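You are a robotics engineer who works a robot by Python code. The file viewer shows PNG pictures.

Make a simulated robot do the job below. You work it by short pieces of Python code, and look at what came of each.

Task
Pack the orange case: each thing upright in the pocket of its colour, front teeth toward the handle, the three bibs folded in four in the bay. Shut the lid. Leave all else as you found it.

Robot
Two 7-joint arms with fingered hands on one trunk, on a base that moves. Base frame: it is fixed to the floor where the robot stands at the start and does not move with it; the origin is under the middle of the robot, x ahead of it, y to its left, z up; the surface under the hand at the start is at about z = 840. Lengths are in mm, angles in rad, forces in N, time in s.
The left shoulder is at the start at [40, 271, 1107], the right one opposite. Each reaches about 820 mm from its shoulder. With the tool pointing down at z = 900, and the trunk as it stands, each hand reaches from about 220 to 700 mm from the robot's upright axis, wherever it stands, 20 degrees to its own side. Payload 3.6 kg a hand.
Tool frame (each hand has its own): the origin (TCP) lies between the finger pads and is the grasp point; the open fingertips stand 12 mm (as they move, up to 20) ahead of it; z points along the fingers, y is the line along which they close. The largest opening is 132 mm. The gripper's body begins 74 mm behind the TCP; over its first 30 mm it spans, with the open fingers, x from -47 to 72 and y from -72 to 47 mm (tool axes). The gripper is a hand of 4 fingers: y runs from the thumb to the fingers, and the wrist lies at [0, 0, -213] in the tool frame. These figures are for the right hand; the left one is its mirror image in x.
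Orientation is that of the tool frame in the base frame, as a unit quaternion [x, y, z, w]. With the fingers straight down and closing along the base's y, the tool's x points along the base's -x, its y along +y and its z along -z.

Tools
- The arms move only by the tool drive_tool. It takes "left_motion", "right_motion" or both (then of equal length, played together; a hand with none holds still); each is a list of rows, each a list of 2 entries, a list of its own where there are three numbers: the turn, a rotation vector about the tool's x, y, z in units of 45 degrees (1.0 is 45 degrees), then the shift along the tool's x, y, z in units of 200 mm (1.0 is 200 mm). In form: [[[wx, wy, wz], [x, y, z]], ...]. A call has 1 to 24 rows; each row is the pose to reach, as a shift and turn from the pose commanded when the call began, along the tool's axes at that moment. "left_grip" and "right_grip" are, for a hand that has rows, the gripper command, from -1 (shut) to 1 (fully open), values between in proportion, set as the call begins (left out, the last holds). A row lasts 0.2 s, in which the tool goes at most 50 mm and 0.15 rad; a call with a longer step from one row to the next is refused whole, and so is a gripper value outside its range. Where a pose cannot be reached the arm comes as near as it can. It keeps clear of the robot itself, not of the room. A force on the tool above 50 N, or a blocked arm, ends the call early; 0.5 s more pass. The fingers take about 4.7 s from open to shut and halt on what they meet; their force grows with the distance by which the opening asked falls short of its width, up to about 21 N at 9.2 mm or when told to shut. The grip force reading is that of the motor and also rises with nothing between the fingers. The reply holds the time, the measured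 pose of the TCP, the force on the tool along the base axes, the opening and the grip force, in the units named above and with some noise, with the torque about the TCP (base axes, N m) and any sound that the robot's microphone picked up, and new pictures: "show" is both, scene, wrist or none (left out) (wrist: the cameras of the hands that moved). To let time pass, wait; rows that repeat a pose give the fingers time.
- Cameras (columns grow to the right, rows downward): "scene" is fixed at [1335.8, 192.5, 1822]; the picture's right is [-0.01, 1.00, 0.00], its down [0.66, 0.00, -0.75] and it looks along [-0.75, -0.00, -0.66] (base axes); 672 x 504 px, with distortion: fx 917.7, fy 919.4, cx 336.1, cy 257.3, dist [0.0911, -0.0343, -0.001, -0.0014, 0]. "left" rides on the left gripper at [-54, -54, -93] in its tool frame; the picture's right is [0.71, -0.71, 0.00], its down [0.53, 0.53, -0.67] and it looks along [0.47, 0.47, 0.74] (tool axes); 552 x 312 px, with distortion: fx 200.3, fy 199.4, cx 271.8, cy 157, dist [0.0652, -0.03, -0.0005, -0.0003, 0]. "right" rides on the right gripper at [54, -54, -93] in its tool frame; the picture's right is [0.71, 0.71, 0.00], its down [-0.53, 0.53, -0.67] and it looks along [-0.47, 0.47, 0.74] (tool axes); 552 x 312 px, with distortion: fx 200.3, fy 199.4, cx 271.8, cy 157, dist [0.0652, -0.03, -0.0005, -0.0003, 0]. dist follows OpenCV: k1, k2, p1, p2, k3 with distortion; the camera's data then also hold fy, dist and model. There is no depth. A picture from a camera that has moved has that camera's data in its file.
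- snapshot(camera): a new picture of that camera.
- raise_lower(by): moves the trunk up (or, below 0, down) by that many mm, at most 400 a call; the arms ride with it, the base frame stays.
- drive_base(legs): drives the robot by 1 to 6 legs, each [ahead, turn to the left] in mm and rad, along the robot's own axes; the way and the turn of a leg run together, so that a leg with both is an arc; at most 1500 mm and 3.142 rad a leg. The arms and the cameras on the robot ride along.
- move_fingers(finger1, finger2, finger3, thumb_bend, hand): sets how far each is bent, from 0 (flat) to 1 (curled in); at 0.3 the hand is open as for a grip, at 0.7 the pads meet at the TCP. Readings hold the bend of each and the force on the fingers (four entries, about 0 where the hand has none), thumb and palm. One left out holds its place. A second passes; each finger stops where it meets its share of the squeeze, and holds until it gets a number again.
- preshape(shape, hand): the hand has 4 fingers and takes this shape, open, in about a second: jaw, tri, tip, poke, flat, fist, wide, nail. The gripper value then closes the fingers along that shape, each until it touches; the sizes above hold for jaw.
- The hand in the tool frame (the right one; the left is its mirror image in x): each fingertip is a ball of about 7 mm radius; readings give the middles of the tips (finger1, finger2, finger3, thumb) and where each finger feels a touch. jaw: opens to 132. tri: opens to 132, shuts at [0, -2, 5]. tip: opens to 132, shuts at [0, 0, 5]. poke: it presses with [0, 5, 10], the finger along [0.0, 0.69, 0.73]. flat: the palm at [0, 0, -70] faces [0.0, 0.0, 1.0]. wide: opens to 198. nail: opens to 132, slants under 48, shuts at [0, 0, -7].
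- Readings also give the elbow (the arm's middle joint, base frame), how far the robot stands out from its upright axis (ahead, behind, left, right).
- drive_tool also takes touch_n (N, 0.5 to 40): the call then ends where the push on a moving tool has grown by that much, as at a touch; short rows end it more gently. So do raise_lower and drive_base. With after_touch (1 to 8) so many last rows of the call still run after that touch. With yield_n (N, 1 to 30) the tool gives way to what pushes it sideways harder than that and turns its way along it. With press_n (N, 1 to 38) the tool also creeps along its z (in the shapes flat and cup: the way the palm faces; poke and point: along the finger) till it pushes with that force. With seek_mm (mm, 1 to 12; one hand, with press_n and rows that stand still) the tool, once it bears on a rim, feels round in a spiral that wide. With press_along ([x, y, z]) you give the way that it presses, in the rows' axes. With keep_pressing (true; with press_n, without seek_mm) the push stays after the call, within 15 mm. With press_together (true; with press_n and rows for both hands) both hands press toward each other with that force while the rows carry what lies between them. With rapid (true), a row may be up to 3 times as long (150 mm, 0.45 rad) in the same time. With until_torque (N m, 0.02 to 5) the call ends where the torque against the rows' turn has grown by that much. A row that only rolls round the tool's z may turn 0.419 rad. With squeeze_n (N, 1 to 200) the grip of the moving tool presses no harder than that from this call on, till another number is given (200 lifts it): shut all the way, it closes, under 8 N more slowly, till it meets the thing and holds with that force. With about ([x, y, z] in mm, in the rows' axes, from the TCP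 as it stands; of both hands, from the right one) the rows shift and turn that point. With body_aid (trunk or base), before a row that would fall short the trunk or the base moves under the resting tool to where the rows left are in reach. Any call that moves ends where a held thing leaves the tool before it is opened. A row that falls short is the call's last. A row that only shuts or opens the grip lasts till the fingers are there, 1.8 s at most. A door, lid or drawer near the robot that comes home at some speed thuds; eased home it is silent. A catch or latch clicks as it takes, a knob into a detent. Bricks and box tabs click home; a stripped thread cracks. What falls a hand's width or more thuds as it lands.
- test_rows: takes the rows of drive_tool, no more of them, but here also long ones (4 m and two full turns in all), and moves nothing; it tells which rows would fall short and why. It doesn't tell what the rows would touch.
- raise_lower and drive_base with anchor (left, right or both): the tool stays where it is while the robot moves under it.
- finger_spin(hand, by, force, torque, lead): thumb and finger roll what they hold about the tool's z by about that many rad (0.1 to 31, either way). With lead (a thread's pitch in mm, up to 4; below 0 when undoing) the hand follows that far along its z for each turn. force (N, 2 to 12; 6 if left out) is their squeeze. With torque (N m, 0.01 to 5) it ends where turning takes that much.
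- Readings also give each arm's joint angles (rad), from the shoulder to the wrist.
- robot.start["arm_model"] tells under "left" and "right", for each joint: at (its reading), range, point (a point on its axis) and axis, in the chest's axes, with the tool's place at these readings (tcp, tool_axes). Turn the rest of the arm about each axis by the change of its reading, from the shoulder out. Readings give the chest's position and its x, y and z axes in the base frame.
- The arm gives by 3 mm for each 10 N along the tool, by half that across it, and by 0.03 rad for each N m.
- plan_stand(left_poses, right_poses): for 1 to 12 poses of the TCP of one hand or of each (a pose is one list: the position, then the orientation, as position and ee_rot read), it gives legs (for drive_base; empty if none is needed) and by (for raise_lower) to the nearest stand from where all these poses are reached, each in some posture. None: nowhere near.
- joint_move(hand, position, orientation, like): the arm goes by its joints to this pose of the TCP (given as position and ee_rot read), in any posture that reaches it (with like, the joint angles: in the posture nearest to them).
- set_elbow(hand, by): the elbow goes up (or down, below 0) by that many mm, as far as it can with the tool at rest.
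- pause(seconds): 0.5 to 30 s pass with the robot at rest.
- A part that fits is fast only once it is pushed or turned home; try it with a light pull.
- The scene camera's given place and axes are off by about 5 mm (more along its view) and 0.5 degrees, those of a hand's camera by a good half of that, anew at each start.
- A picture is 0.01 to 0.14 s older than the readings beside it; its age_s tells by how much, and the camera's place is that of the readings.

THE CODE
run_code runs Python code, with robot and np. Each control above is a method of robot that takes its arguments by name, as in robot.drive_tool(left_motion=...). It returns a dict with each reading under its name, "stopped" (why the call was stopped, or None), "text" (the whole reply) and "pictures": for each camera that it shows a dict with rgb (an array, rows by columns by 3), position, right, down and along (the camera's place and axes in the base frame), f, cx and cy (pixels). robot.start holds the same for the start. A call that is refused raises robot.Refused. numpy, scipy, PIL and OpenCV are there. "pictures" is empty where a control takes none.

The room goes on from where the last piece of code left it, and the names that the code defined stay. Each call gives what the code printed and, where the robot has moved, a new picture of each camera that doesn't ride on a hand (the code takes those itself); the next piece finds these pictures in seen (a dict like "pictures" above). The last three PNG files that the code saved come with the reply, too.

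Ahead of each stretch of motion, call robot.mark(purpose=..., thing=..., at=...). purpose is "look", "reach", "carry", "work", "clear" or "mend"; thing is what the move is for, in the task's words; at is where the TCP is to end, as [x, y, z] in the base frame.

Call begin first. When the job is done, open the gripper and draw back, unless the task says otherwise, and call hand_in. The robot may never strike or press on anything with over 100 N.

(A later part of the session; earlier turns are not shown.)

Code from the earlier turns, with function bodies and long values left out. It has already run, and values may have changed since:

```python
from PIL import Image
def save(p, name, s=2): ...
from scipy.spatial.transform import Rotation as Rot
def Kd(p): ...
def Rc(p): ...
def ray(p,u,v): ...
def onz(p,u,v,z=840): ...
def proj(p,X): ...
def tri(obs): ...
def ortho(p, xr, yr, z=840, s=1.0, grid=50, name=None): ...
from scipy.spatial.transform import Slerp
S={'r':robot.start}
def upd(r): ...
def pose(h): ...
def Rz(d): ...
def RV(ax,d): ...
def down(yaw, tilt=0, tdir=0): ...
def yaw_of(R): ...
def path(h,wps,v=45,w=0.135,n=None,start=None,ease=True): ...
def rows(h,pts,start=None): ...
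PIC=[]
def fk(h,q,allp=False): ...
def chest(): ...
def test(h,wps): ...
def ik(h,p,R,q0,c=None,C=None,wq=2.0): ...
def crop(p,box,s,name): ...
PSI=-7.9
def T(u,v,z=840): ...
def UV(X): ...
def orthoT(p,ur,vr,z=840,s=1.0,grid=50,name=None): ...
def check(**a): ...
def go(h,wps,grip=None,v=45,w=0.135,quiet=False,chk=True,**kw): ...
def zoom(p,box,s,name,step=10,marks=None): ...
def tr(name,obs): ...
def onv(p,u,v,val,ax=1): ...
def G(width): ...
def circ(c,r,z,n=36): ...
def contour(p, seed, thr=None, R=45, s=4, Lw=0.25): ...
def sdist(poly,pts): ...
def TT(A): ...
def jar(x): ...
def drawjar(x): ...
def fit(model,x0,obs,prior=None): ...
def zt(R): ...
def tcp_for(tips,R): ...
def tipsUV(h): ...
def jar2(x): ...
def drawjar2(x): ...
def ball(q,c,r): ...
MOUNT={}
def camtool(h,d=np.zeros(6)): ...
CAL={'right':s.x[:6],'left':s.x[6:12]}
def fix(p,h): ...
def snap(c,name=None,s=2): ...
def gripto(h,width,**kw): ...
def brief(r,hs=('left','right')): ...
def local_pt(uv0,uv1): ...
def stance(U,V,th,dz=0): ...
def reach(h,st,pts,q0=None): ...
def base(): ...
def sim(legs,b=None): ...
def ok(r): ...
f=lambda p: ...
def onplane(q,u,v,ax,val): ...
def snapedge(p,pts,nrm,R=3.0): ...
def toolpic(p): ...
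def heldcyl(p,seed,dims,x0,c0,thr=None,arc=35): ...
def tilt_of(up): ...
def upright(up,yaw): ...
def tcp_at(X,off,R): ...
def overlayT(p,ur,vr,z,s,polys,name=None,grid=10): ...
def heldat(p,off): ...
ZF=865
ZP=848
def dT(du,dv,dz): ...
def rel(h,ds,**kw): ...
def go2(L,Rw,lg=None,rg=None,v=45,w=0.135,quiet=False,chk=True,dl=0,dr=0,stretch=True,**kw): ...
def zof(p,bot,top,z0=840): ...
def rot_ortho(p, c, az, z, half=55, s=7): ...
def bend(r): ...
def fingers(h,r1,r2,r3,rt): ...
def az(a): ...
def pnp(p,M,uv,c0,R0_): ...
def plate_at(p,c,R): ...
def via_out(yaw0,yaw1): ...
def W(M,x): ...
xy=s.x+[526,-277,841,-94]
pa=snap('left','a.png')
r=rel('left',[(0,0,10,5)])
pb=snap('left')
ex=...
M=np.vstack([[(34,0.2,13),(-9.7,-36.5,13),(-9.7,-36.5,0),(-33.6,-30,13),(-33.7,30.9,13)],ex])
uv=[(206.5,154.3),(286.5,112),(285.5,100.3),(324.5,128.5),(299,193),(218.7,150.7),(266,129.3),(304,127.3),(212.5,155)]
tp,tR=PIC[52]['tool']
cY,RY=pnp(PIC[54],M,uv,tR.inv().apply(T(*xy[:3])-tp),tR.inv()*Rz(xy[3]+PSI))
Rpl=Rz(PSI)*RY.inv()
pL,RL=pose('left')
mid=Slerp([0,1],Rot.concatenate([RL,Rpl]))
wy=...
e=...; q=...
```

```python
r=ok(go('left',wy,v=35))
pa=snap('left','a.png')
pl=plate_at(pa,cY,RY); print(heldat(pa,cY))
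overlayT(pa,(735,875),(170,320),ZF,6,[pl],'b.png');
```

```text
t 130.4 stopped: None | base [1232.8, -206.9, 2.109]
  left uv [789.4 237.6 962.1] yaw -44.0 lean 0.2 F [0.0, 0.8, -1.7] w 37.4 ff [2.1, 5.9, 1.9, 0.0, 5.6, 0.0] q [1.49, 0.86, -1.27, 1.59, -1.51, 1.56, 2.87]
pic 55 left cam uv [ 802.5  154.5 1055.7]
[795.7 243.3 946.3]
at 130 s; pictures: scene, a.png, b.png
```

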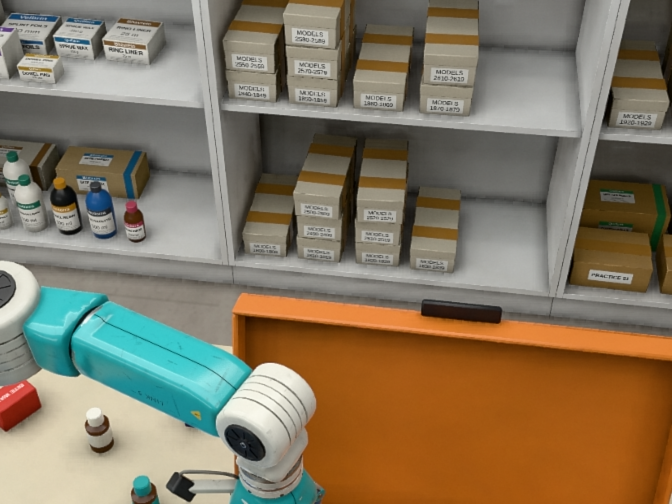

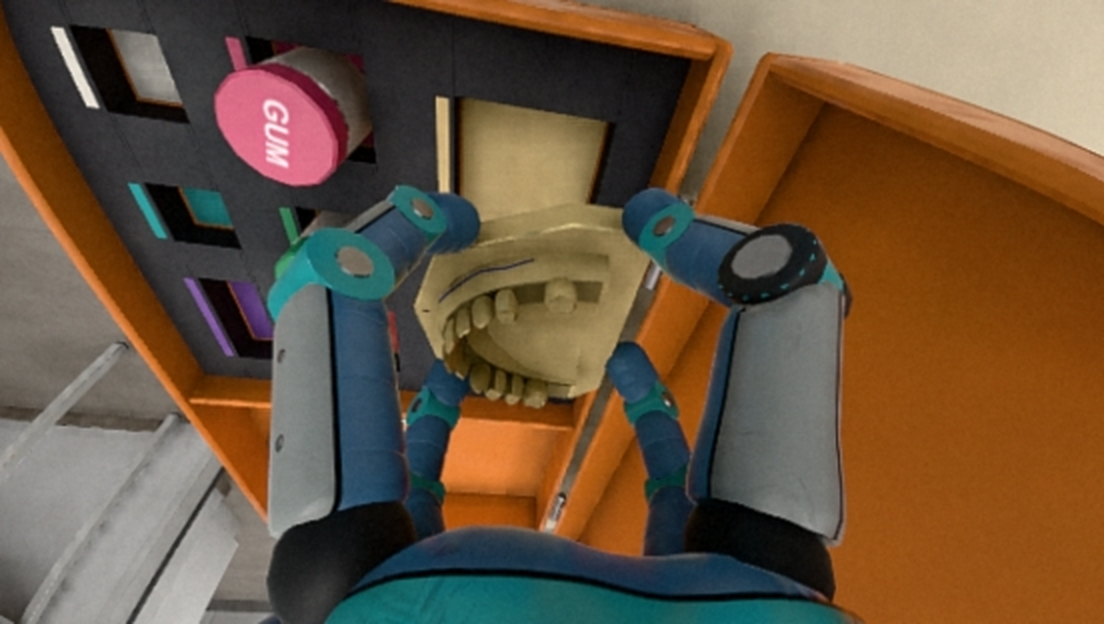

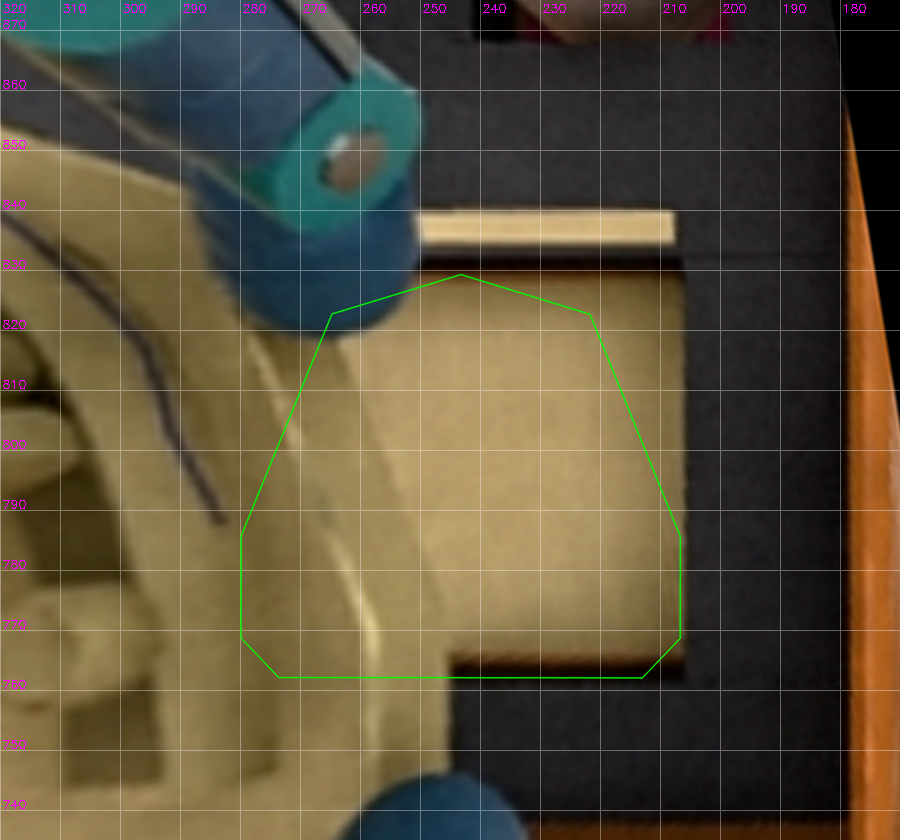

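```python
r=ok(rel('left',[(1.8,1.4,-52,25),(1.8,1.4,-74,12)]))
pa=snap('left')
pl=plate_at(pa,cY,RY); print(heldat(pa,cY))
a=overlayT(pa,(735,875),(180,310),ZF,6,[pl]); b=zoom(pa,(195,75,335,215),6,None,marks=[TT(np.vstack([pl,pl[:1]])),TT(np.vstack([pl,pl[:1]])+[0,0,13])])
Image.fromarray(np.hstack([a,b])).save('b.png')
```

```text
t 131.6 stopped: None | base [1232.8, -206.9, 2.109]
  left uv [791.3 237.9 887.9] yaw -44.0 lean 0.3 F [0.0, 0.8, -1.2] w 37.4 ff [2.1, 6.1, 2.0, 0.0, 5.4, 0.1] q [1.38, 0.81, -1.33, 1.58, -1.61, 1.45, 2.87]
pic 56 left cam uv [804.6 154.9 981.6]
[797.8 243.6 872.1]
at 132 s; pictures: scene, b.png
```

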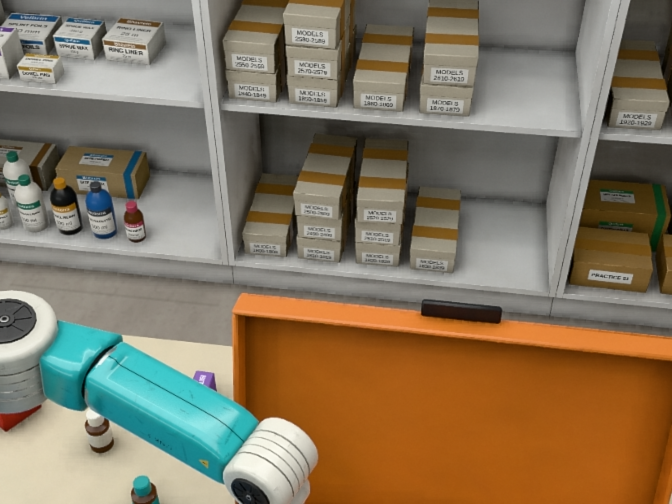

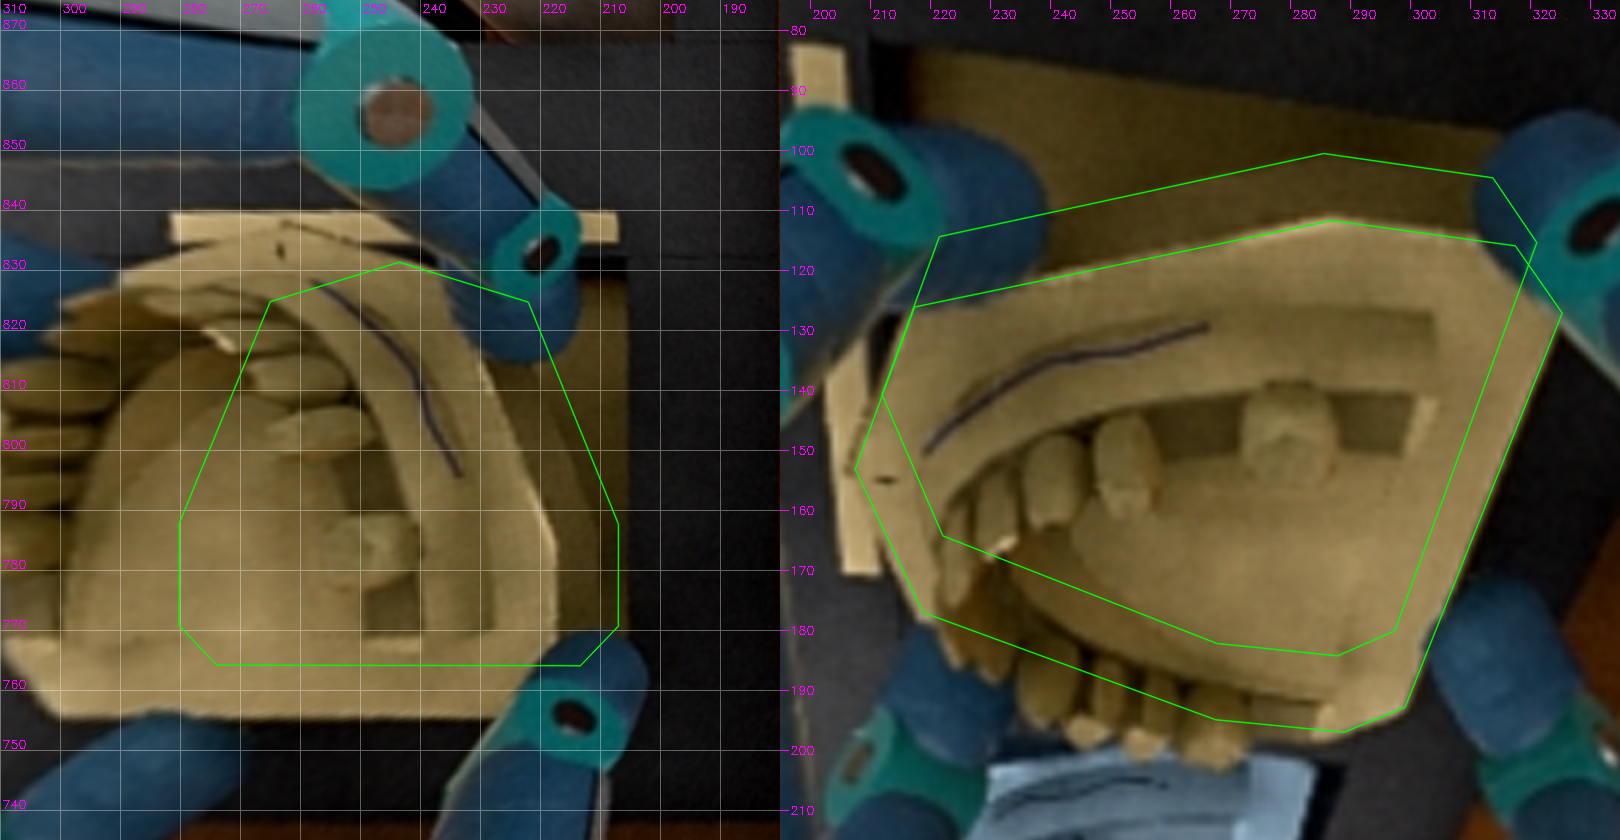

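```python
r=rel('left',[(-0.8,0.7,-3,3),(-0.8,0.7,-16,3)],touch_n=2)
pa=snap('left'); c=heldat(pa,cY); print(c)
assert c[2]<865 and abs(c[0]-796.9)<1.5 and abs(c[1]-244.2)<1.6
robot.mark(purpose='clear',thing='yellow tooth model',at=T(790,238,950).tolist())
r=fingers('left',42,52,46,44)
pa=snap('left','a.png')
overlayT(pa,(735,875),(180,310),ZP+13,6,[],'b.png');
```

```text
t 133.3 stopped: stopped in row 6 (left hand): the force on the tool changed by as much as was asked; the commanded pose now lies on the row's line, as far along as the tool got | base [1232.8, -206.9, 2.109]
  left uv [791.  238.6 876.3] yaw -44.0 lean 0.3 F [0.0, 0.8, -1.0] w 36.6 ff [2.1, 5.2, 2.1, 0.0, 4.9, 0.2] q [1.37, 0.8, -1.34, 1.56, -1.63, 1.44, 2.87]
pic 57 left cam uv [804.4 155.7 970.1]
[797.4 244.3 860.6]
tips [[-43.0, 0.3, 5.5], [0.1, 52.3, 5.1], [44.6, 0.3, 5.0], [0.0, -46.7, 4.8]] ff [0.0, 0.1, 0.0, 0.0, 0.1, 0.0] None
pic 58 left cam uv [803.6 156.3 969.8]
at 135 s; pictures: scene, a.png, b.png
```

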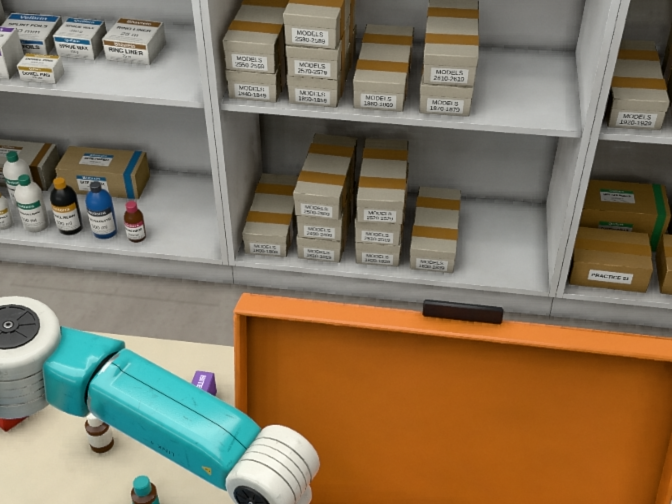

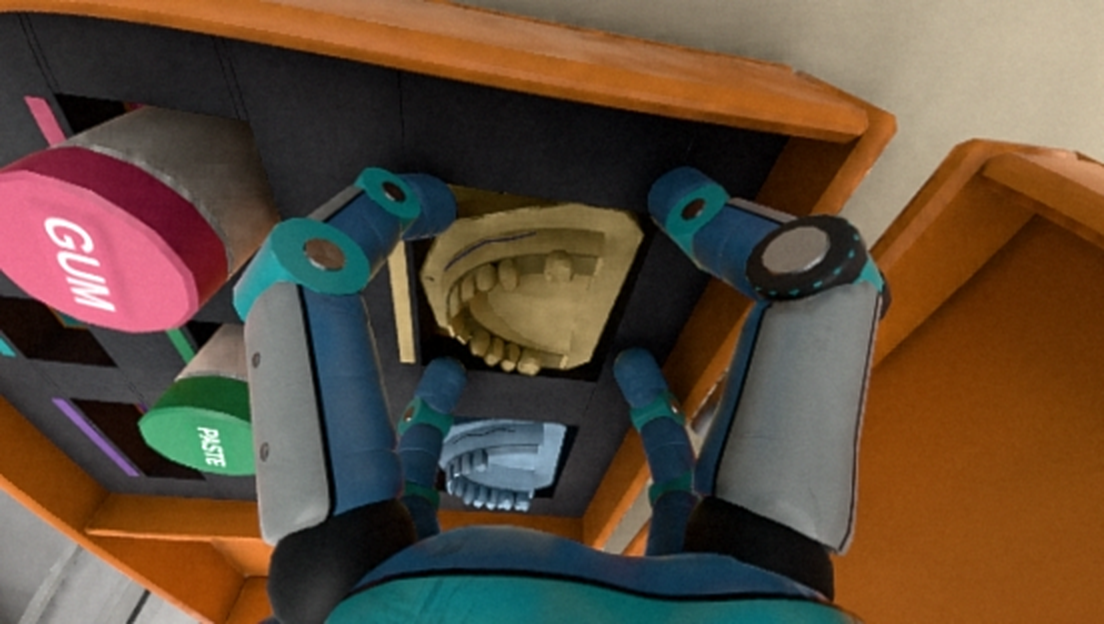

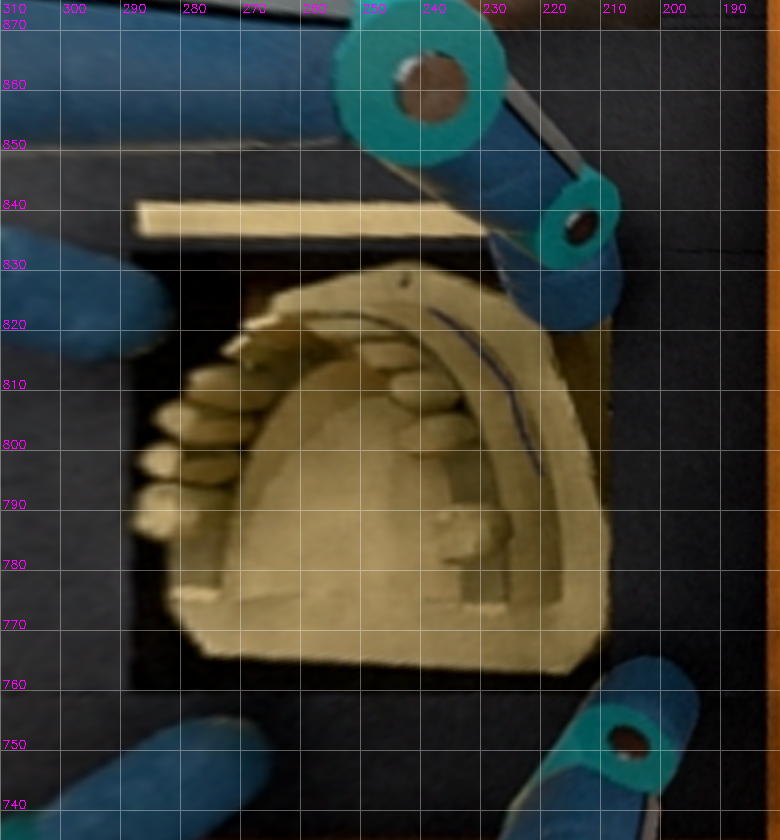

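```python
pL,RL=pose('left'); Rr=down(275)
robot.mark(purpose='reach',thing='red box',at=T(567,-165,880).tolist())
r=ok(go('left',[(pL+[0,0,75],RL,25),(T(805,150,970),down(312)),(T(770,30,975),down(302)),(T(580,-150,975),Rr),(T(567,-165,960),Rr)],grip=G(78)))
pa=snap('left','a.png')
zoom(pa,(215,30,335,150),7,'b.png');
```

```text
t 138.2 stopped: None | base [1232.8, -207.0, 2.109]
  left uv [ 567.8 -166.1  960.6] yaw -84.9 lean 0.0 F [0.0, 1.0, -0.8] w 78.4 ff [0.1, 0.0, 0.0, 0.0, 0.1, 0.1] q [0.98, 1.98, -1.24, 1.72, -1.24, 1.27, 1.09]
pic 59 left cam uv [ 524.  -238.6 1054.2]
at 138 s; pictures: scene, a.png, b.png
```

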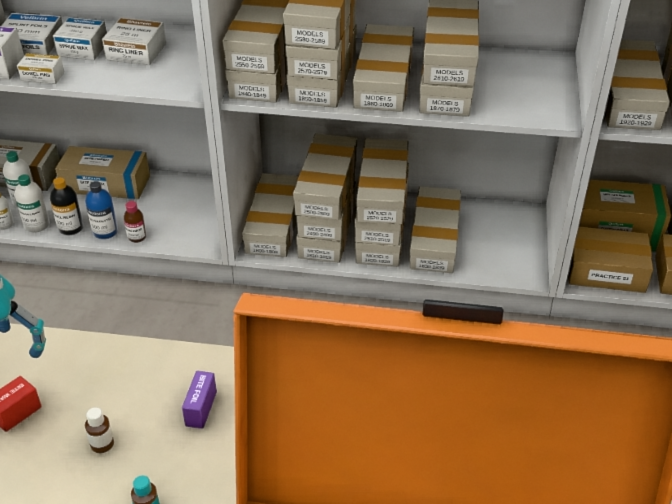

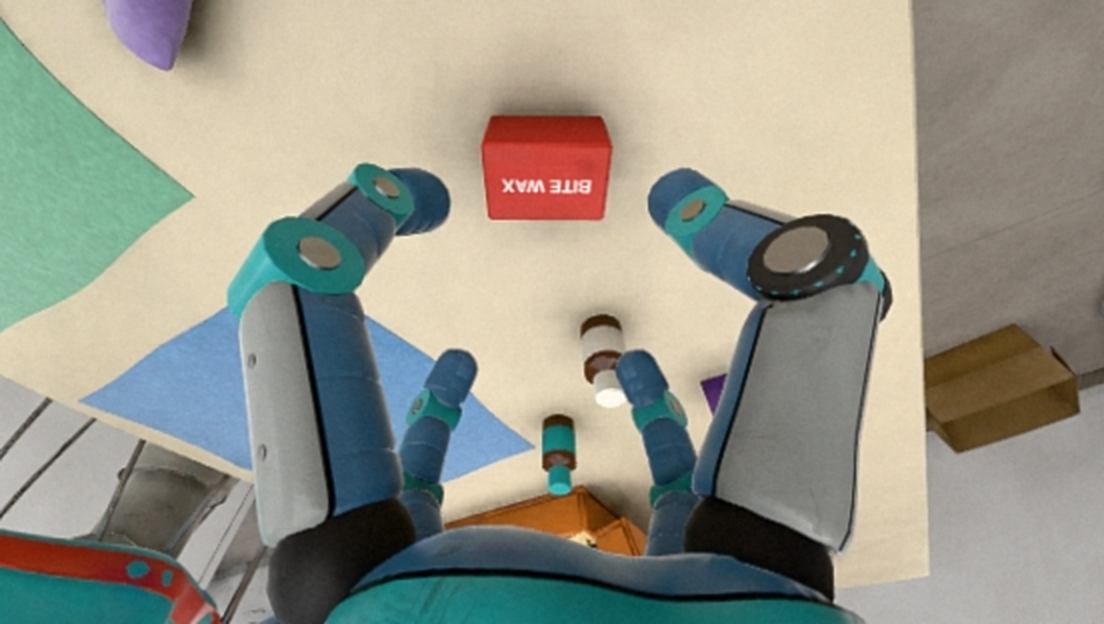

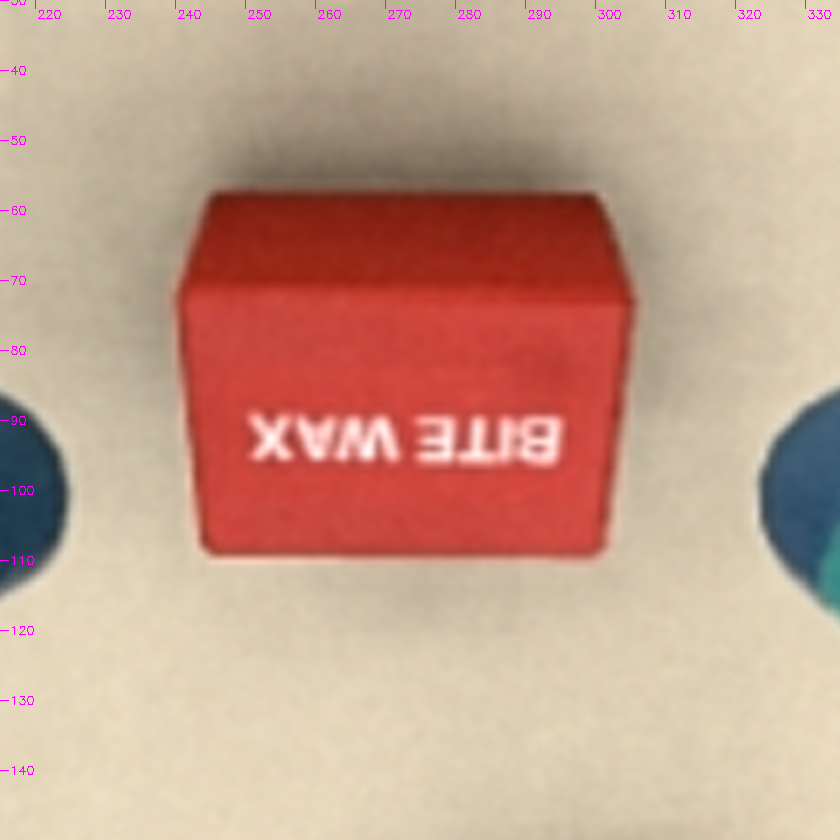

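```python
def boxpts(L,Wd,H): return np.array([(sx*L/2,sy*Wd/2,z) for z in (0,H) for sx,sy in [(1,1),(1,-1),(-1,-1),(-1,1)]])
def boxm(x): return {'b':TT(Rz(x[2]).apply(boxpts(*x[3:6]))+[x[0],x[1],840.5])}
def boxdraw(B): return [B[[0,1,2,3,0]],B[[4,5,6,7,4]],B[[0,4]],B[[1,5]],B[[2,6]],B[[3,7]]]
cr=contour(PIC[59],(272,78),thr=32,R=55)
xr=fit(boxm,[567,-165,-32,56,35,42],[(PIC[59],cr,'b')])
zoom(PIC[59],(215,30,335,150),6,'b.png',marks=boxdraw(boxm(xr)['b']));
```

```text
fit [ 564.6 -172.   -32.4   54.6   33.3   41. ] rms px [0.15]
at 138 s; pictures: b.png
```

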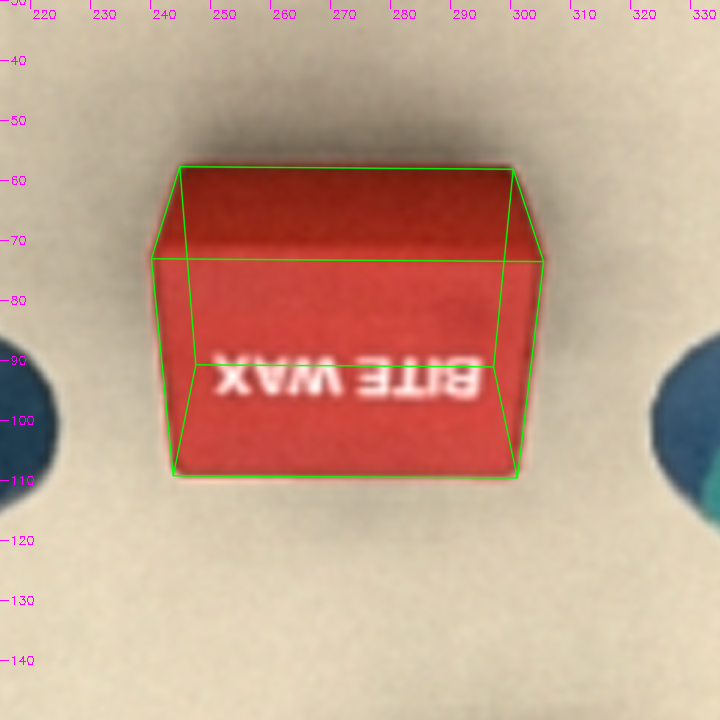

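```python
Rr=down(xr[2]+270+45+PSI)
r=ok(go('left',[(T(xr[0],xr[1],905),Rr,28),(T(xr[0],xr[1],872.5),Rr,16)]))
pa=snap('left')
r=gripto('left',0,squeeze_n=5); print(r.get('left_touch'),r['left_fingertips'])
pb=snap('left')
robot.mark(purpose='carry',thing='red box',at=T(891,367,880).tolist())
r=rel('left',[(0,0,15,6)]); print(r.get('left_touch'),r['left_fingertips'])
pc=snap('left')
Image.fromarray(np.hstack([zoom(p,(210,80,340,200),4,None) for p in (pa,pb,pc)])).save('a.png')
```

```text
t 139.6 stopped: None | base [1232.8, -206.9, 2.109]
  left uv [ 564.8 -171.9  871.4] yaw -85.4 lean 0.2 F [0.2, 0.8, -0.6] w 78.4 ff [0.0, 0.0, 0.1, 0.0, 0.0, 0.1] q [0.84, 1.87, -1.33, 1.69, -1.3, 1.04, 1.09]
pic 60 left cam uv [ 520.2 -243.5  965.3]
t 141.4 stopped: None | base [1232.8, -206.9, 2.109]
  left uv [ 564.9 -172.   871.9] yaw -85.4 lean 0.3 F [0.1, 0.7, -0.7] w 51.4 ff [4.0, 3.9, 3.6, 0.0, 3.6, 0.1] q [0.84, 1.87, -1.33, 1.7, -1.3, 1.04, 1.09]
[[-27.4, 2.6, 5.0], [-2.1, 29.5, 5.1], [29.3, -2.9, 4.6], [2.4, -27.9, 5.2]] [[-32.5, -0.1, 4.4], [0.3, 32.0, 5.6], [31.6, 0.2, 4.5], [0.6, -31.2, 5.6]]
pic 61 left cam uv [ 520.5 -243.5  965.7]
t 142.5 stopped: None | base [1232.8, -206.9, 2.109]
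  left uv [ 565.  -172.   887.4] yaw -85.4 lean 0.1 F [0.0, 0.6, -1.1] w 51.4 ff [3.8, 3.9, 3.7, 0.0, 3.7, 0.0] q [0.86, 1.9, -1.31, 1.7, -1.28, 1.08, 1.08]
[[-28.6, 3.1, 4.7], [-2.8, 29.3, 5.2], [28.2, -2.6, 4.3], [2.8, -27.7, 4.9]] [[-32.5, -0.1, 4.4], [0.3, 32.0, 5.6], [31.6, 0.2, 4.5], [0.6, -31.2, 5.6]]
pic 62 left cam uv [ 520.5 -243.8  981.2]
at 142 s; pictures: scene, a.png
```

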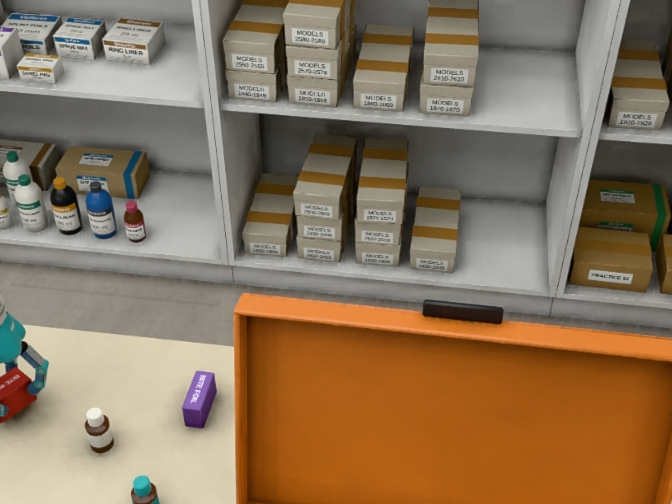

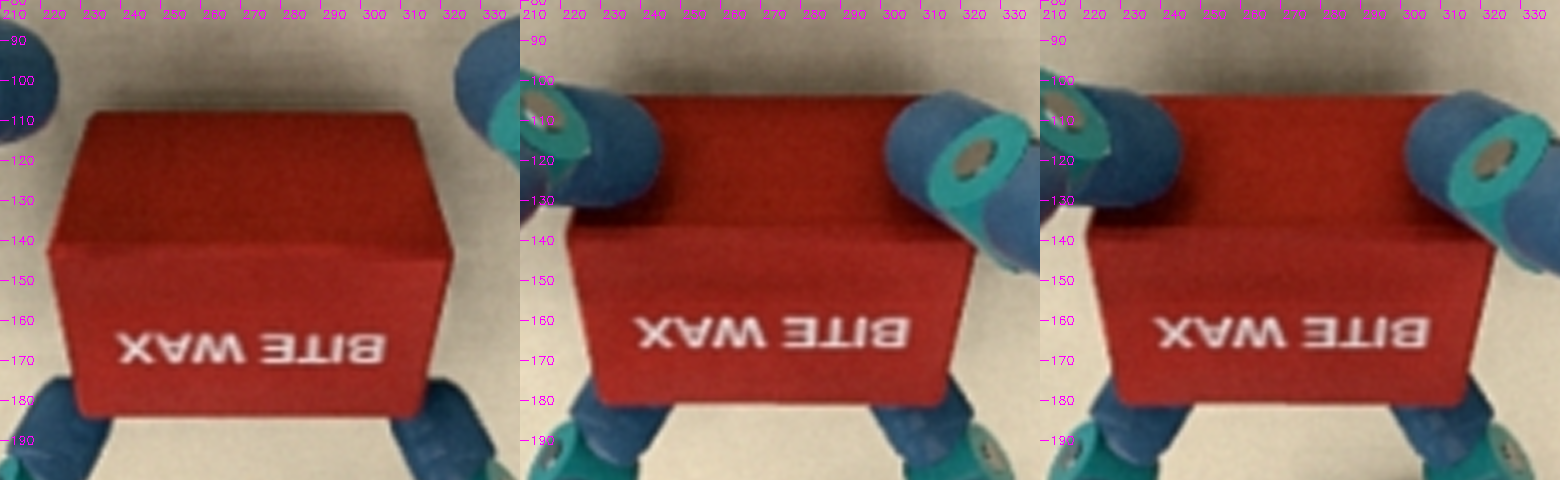

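```python
def boxm7(x): return {'b':TT(Rz(x[2]).apply(boxpts(*x[3:6]))+[x[0],x[1],x[6]])}
xr7=fit(boxm7,list(xr)+[840.5],[(PIC[59],cr,'b'),(PIC[60],contour(PIC[60],(272,150),thr=30,R=60),'b')])
def heldbox(p,dims,c0,R0_,seed,thr):
    q=toolpic(p); cp=contour(q,seed,thr,R=70); B=boxpts(*dims)
    mod=lambda x:{'b':c0+x[:3]+(Rot.from_rotvec(np.radians(x[3:]))*R0_).apply(B)}
    x=np.zeros(6)
    for lim in (8,1.5):
        d=sdist(proj(q,mod(x)['b']),cp); x0=x.copy(); x=fit(mod,x,[(q,cp[d>-lim],'b')],[10,10,1,.7,.7,10])
    return c0+x[:3],Rot.from_rotvec(np.radians(x[3:]))*R0_,zoom(q,(205,75,345,205),5,None,marks=boxdraw(mod(x)['b']))
tp,tR=PIC[61]['tool']
cR,RRd,im=heldbox(PIC[62],xr7[3:6],tR.inv().apply(T(xr7[0],xr7[1],xr7[6])-tp),tR.inv()*Rz(xr7[2]+PSI),(272,150),30); print(cR,RRd.inv().apply(cR)); Image.fromarray(im).save('a.png')
```

```text
fit [ 565.7 -171.2  -32.4   55.6   34.3   39.9  838.4] rms px [0.43, 0.34]
fit [-2.  -1.6  0.2  0.2 -0.1 -0. ] rms px [2.51]
fit [-2.5 -2.1 -0.3  0.2 -0.1  0.1] rms px [0.29]
[-0.4  0.1 34. ] [  0.4  -0.2 -34. ]
at 142 s; pictures: a.png
```

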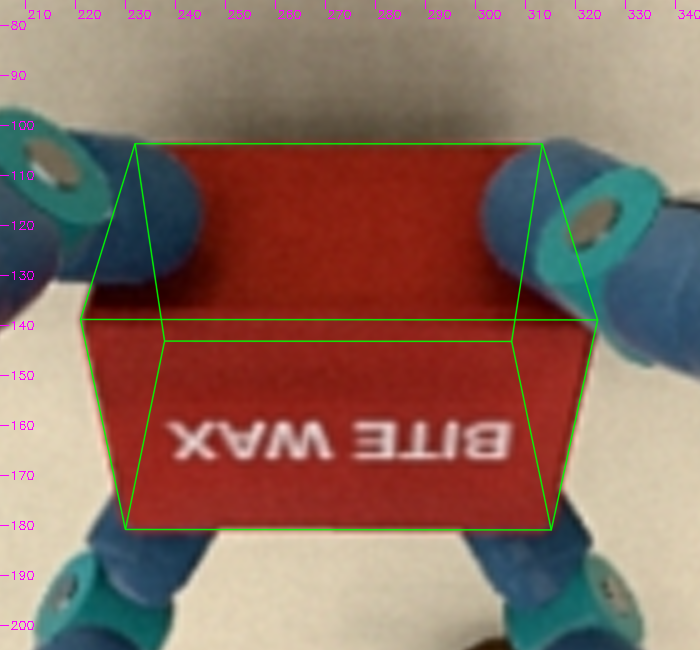

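```python
OFF={}
for h in ('left','right'):
    o=np.array([p['tcp'][1].inv().apply(p['raw'][0]-p['tcp'][0]) for p in PIC if p['cam']==h and 'tcp' in p]); OFF[h]=np.median(o,0); print(h,OFF[h],o.std(0))
def fix(p,h):
    if 'raw' not in p: p['raw']=(np.array(p['position'],float),Rc(p))
    pos,R=p['raw']; Rt=R@MOUNT[h].T; q=camtool(h,CAL[h]); R2=Rt@Rc(q)
    tp=pos-Rt@OFF[h]; p['tool']=(tp,Rot.from_matrix(Rt))
    p.update(position=tp+Rt@q['position'],right=R2[:,0],down=R2[:,1],along=R2[:,2]); return p
for p in PIC:
    if p['cam']!='scene': fix(p,p['cam'])
Rpl=Rz(PSI-90)*RRd.inv(); pL,RL=pose('left'); mid=Slerp([0,1],Rot.concatenate([RL,Rpl])); print(yaw_of(Rpl))
r=ok(go('left',[(pL+[0,0,60],RL,25),(T(680,-110,980),mid(0.2)),(T(860,60,985),mid(0.6)),(T(890,300,985),Rpl),(tcp_at(T(891,367,945),cR,Rpl),Rpl,30)],v=40))
pa=snap('left','a.png')
def foot(p,c,R,L,Wd): return np.array([UV(p['tool'][0]+p['tool'][1].apply(c+R.apply(b))) for b in boxpts(L,Wd,0)[:4]])
print(heldat(pa,cR))
overlayT(pa,(840,960),(290,430),ZF,6,[foot(pa,cR,RRd,55.6,34.5)],'b.png');
```

```text
left [-54.5 -54.6 -93.7] [1.4 1.5 0.2]
right [ 53.9 -54.  -92.3] [0.3 0.2 0.2]
-143.0251625667227
t 147.1 stopped: None | base [1232.8, -207.0, 2.109]
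  left uv [890.  367.9 978.3] yaw -142.9 lean 0.1 F [0.0, 0.7, -1.4] w 51.4 ff [3.7, 3.8, 3.6, 0.0, 3.5, 0.1] q [1.63, 0.33, -1.2, 1.01, -1.58, 1.65, 1.11]
pic 63 left cam uv [ 807.   365.2 1071. ]
[889.7 365.5 944.4]
at 147 s; pictures: scene, a.png, b.png
```

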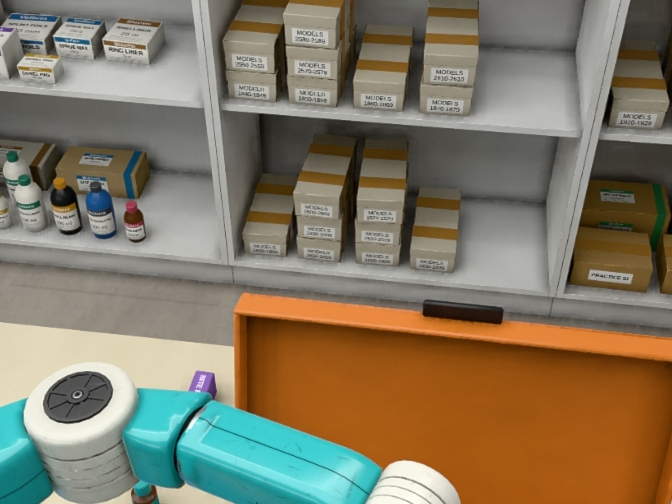

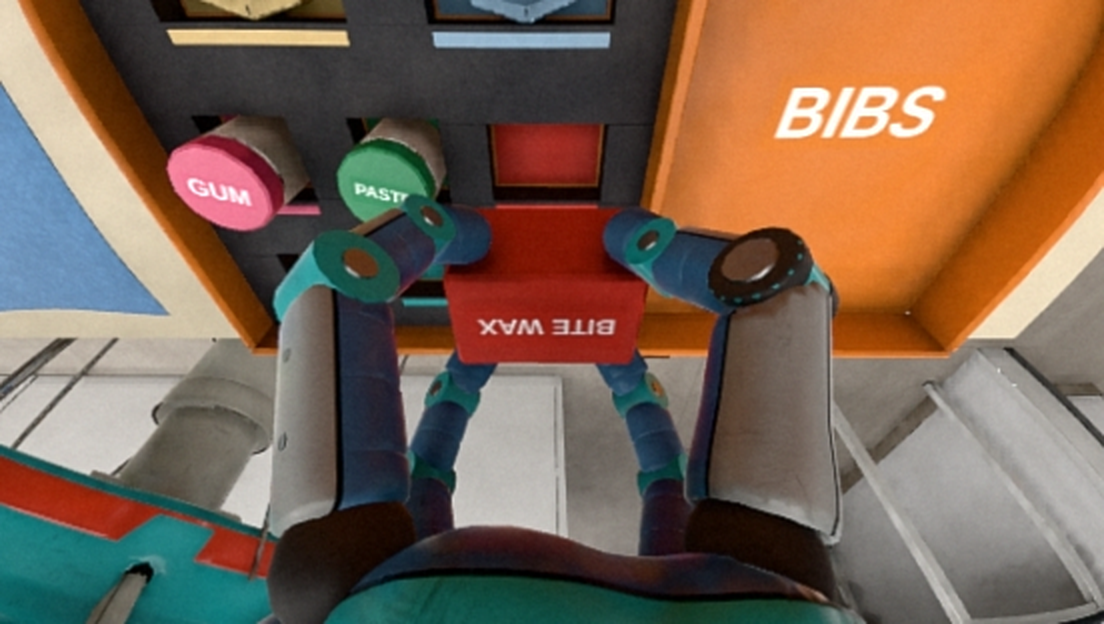

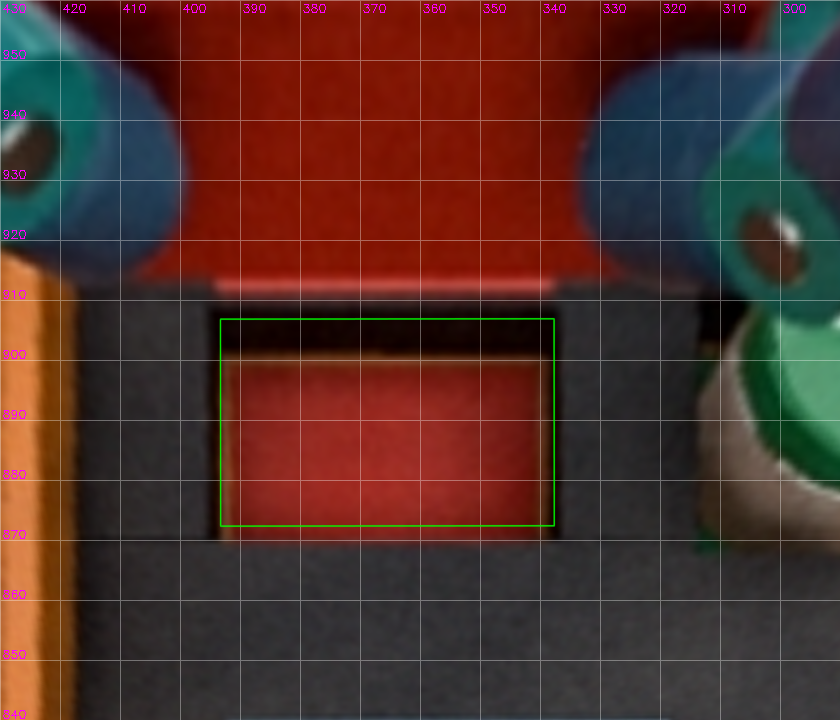

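```python
r=ok(rel('left',[(-0.5,0.4,-50,25),(-0.5,0.4,-72,12)]))
pa=snap('left'); print(heldat(pa,cR))
overlayT(pa,(840,930),(300,430),ZF,7,[foot(pa,cR,RRd,55.6,34.5)],'b.png');
```

```text
t 148.3 stopped: None | base [1232.8, -206.9, 2.109]
  left uv [890.3 369.1 906.2] yaw -142.9 lean 0.0 F [-0.2, 0.8, -1.2] w 51.8 ff [3.7, 4.2, 3.7, 0.0, 4.2, 0.1] q [1.52, 0.3, -1.26, 1.01, -1.64, 1.54, 1.11]
pic 64 left cam uv [807.5 365.9 999.1]
[889.9 366.6 872.3]
at 148 s; pictures: scene, b.png
```

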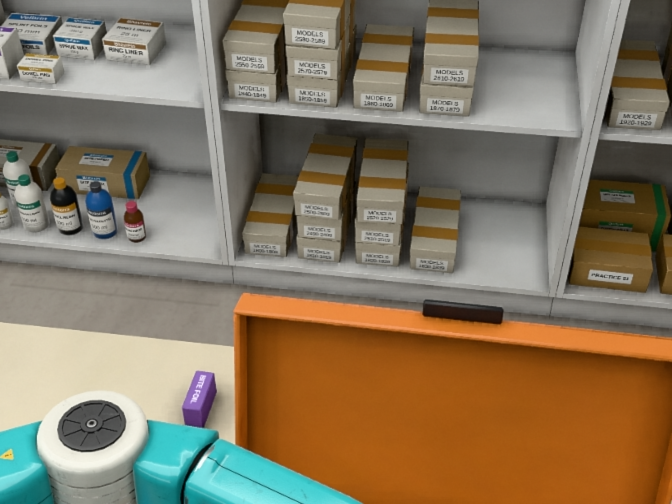

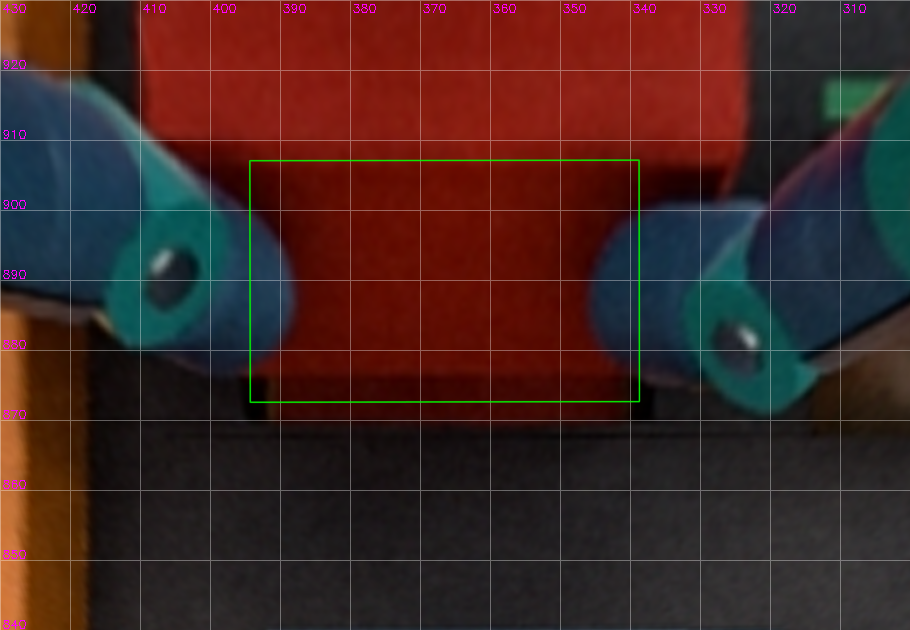

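```python
r=rel('left',[(-0.7,-0.7,-3,3),(-0.7,-0.7,-29,5)],touch_n=2)
pa=snap('left'); c=heldat(pa,cR); print(c)
assert c[2]<851
robot.mark(purpose='clear',thing='red box',at=T(890,368,960).tolist())
r=gripto('left',66)
pa=snap('left','a.png')
pL,RL=pose('left'); Rq=down(126)
robot.mark(purpose='reach',thing='purple box',at=T(525,72,872).tolist())
r=ok(go('left',[(pL+[0,0,75],RL,25),(T(880,250,975),down(205)),(T(800,40,980),down(170)),(T(640,10,980),down(140)),(T(528,68,975),Rq),(T(525,70,960),Rq)]))
pb=snap('left','b.png')
```

```text
t 149.7 stopped: stopped in row 5 (left hand): the force on the tool changed by as much as was asked; the commanded pose now lies on the row's line, as far along as the tool got | base [1232.8, -206.9, 2.109]
  left uv [888.9 367.7 896.7] yaw -142.9 lean 0.0 F [0.0, 0.8, -1.2] w 52.2 ff [4.1, 4.4, 4.6, 0.0, 5.0, 0.0] q [1.51, 0.3, -1.27, 1.01, -1.65, 1.52, 1.1]
pic 65 left cam uv [806.3 364.9 989.3]
[888.6 365.5 862.4]
Traceback (most recent call last):
  File "code76", line 4, in <module>
    assert c[2]<851
           ^^^^^^^^
AssertionError
at 150 s; pictures: scene
```

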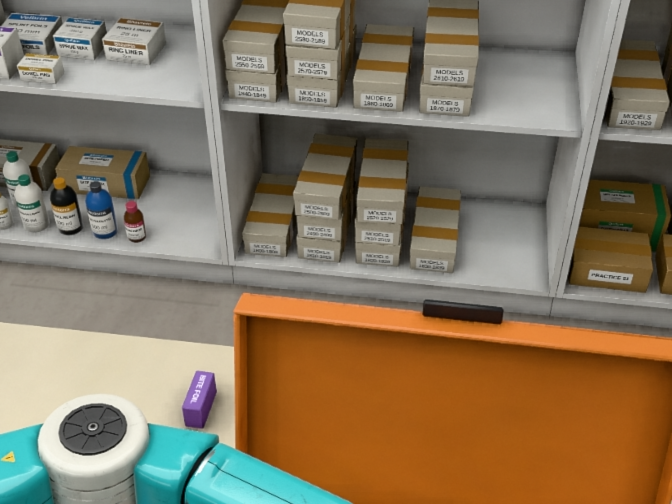

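```python
a=overlayT(pa,(840,930),(320,415),ZF,8,[foot(pa,cR,RRd,55.6,34.5)])
def bright(im,g=0.6): return (255*(im/255.)**g).astype(np.uint8)
q=toolpic(pa); b=zoom(q,(200,70,345,205),720/135,None,marks=boxdraw(cR+RRd.apply(boxpts(*xr7[3:6]))))
Image.fromarray(bright(np.hstack([a,b[:720]]))).save('a.png'); print(S['r']['left_ft_torque'],S['r']['left_touch'])
```

```text
[-0.12, 0.0, 0.0] [[-27.9, 2.9, 5.5], [-2.7, 29.2, 4.8], [28.5, -2.8, 5.1], [3.4, -27.7, 4.5]]
at 150 s; pictures: a.png
```

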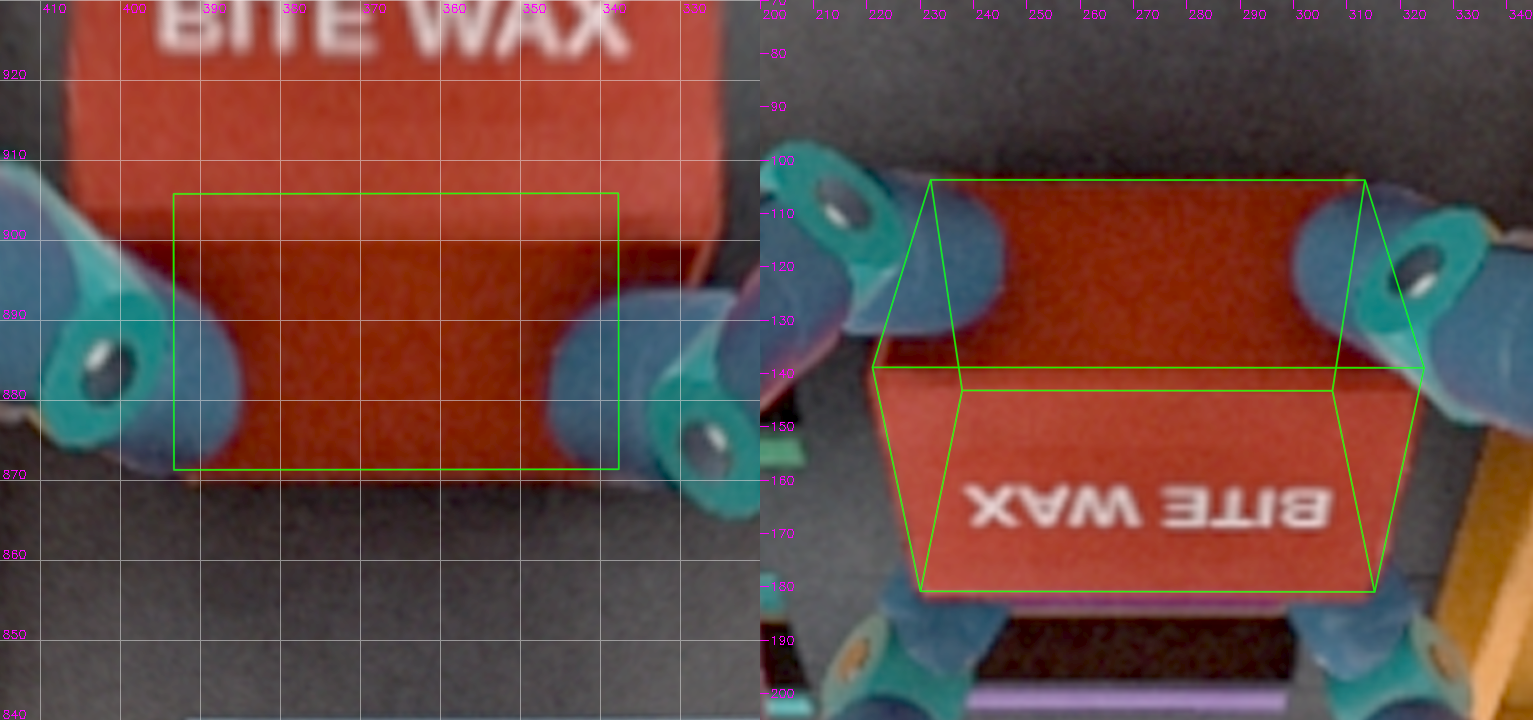

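```python
robot.mark(purpose='mend',thing='red box',at=T(891,368,882).tolist())
r=rel('left',[(1,0.3,2,3),(2.0,0.6,1,3),(2.0,0.6,-19,4)],touch_n=2)
pa=snap('left'); c=heldat(pa,cR); print(c)
a=overlayT(pa,(840,930),(320,415),864,8,[foot(pa,cR,RRd,55.6,34.5)]); q=toolpic(pa); b=zoom(q,(200,70,345,205),720/135,None,marks=boxdraw(cR+RRd.apply(boxpts(*xr7[3:6]))))
Image.fromarray(bright(np.hstack([a,b[:720]]))).save('a.png')
```

```text
t 151.9 stopped: stopped in row 7 (left hand): the force on the tool changed by as much as was asked; the commanded pose now lies on the row's line, as far along as the tool got | base [1232.8, -206.9, 2.109]
  left uv [891.4 368.7 878.9] yaw -142.9 lean 0.0 F [-0.1, 0.9, -0.9] w 51.8 ff [4.3, 4.4, 4.6, 0.0, 4.9, 0.1] q [1.48, 0.27, -1.28, 0.99, -1.67, 1.5, 1.1]
pic 66 left cam uv [808.6 365.9 971.6]
[890.9 366.4 844.7]
at 152 s; pictures: scene, a.png
```

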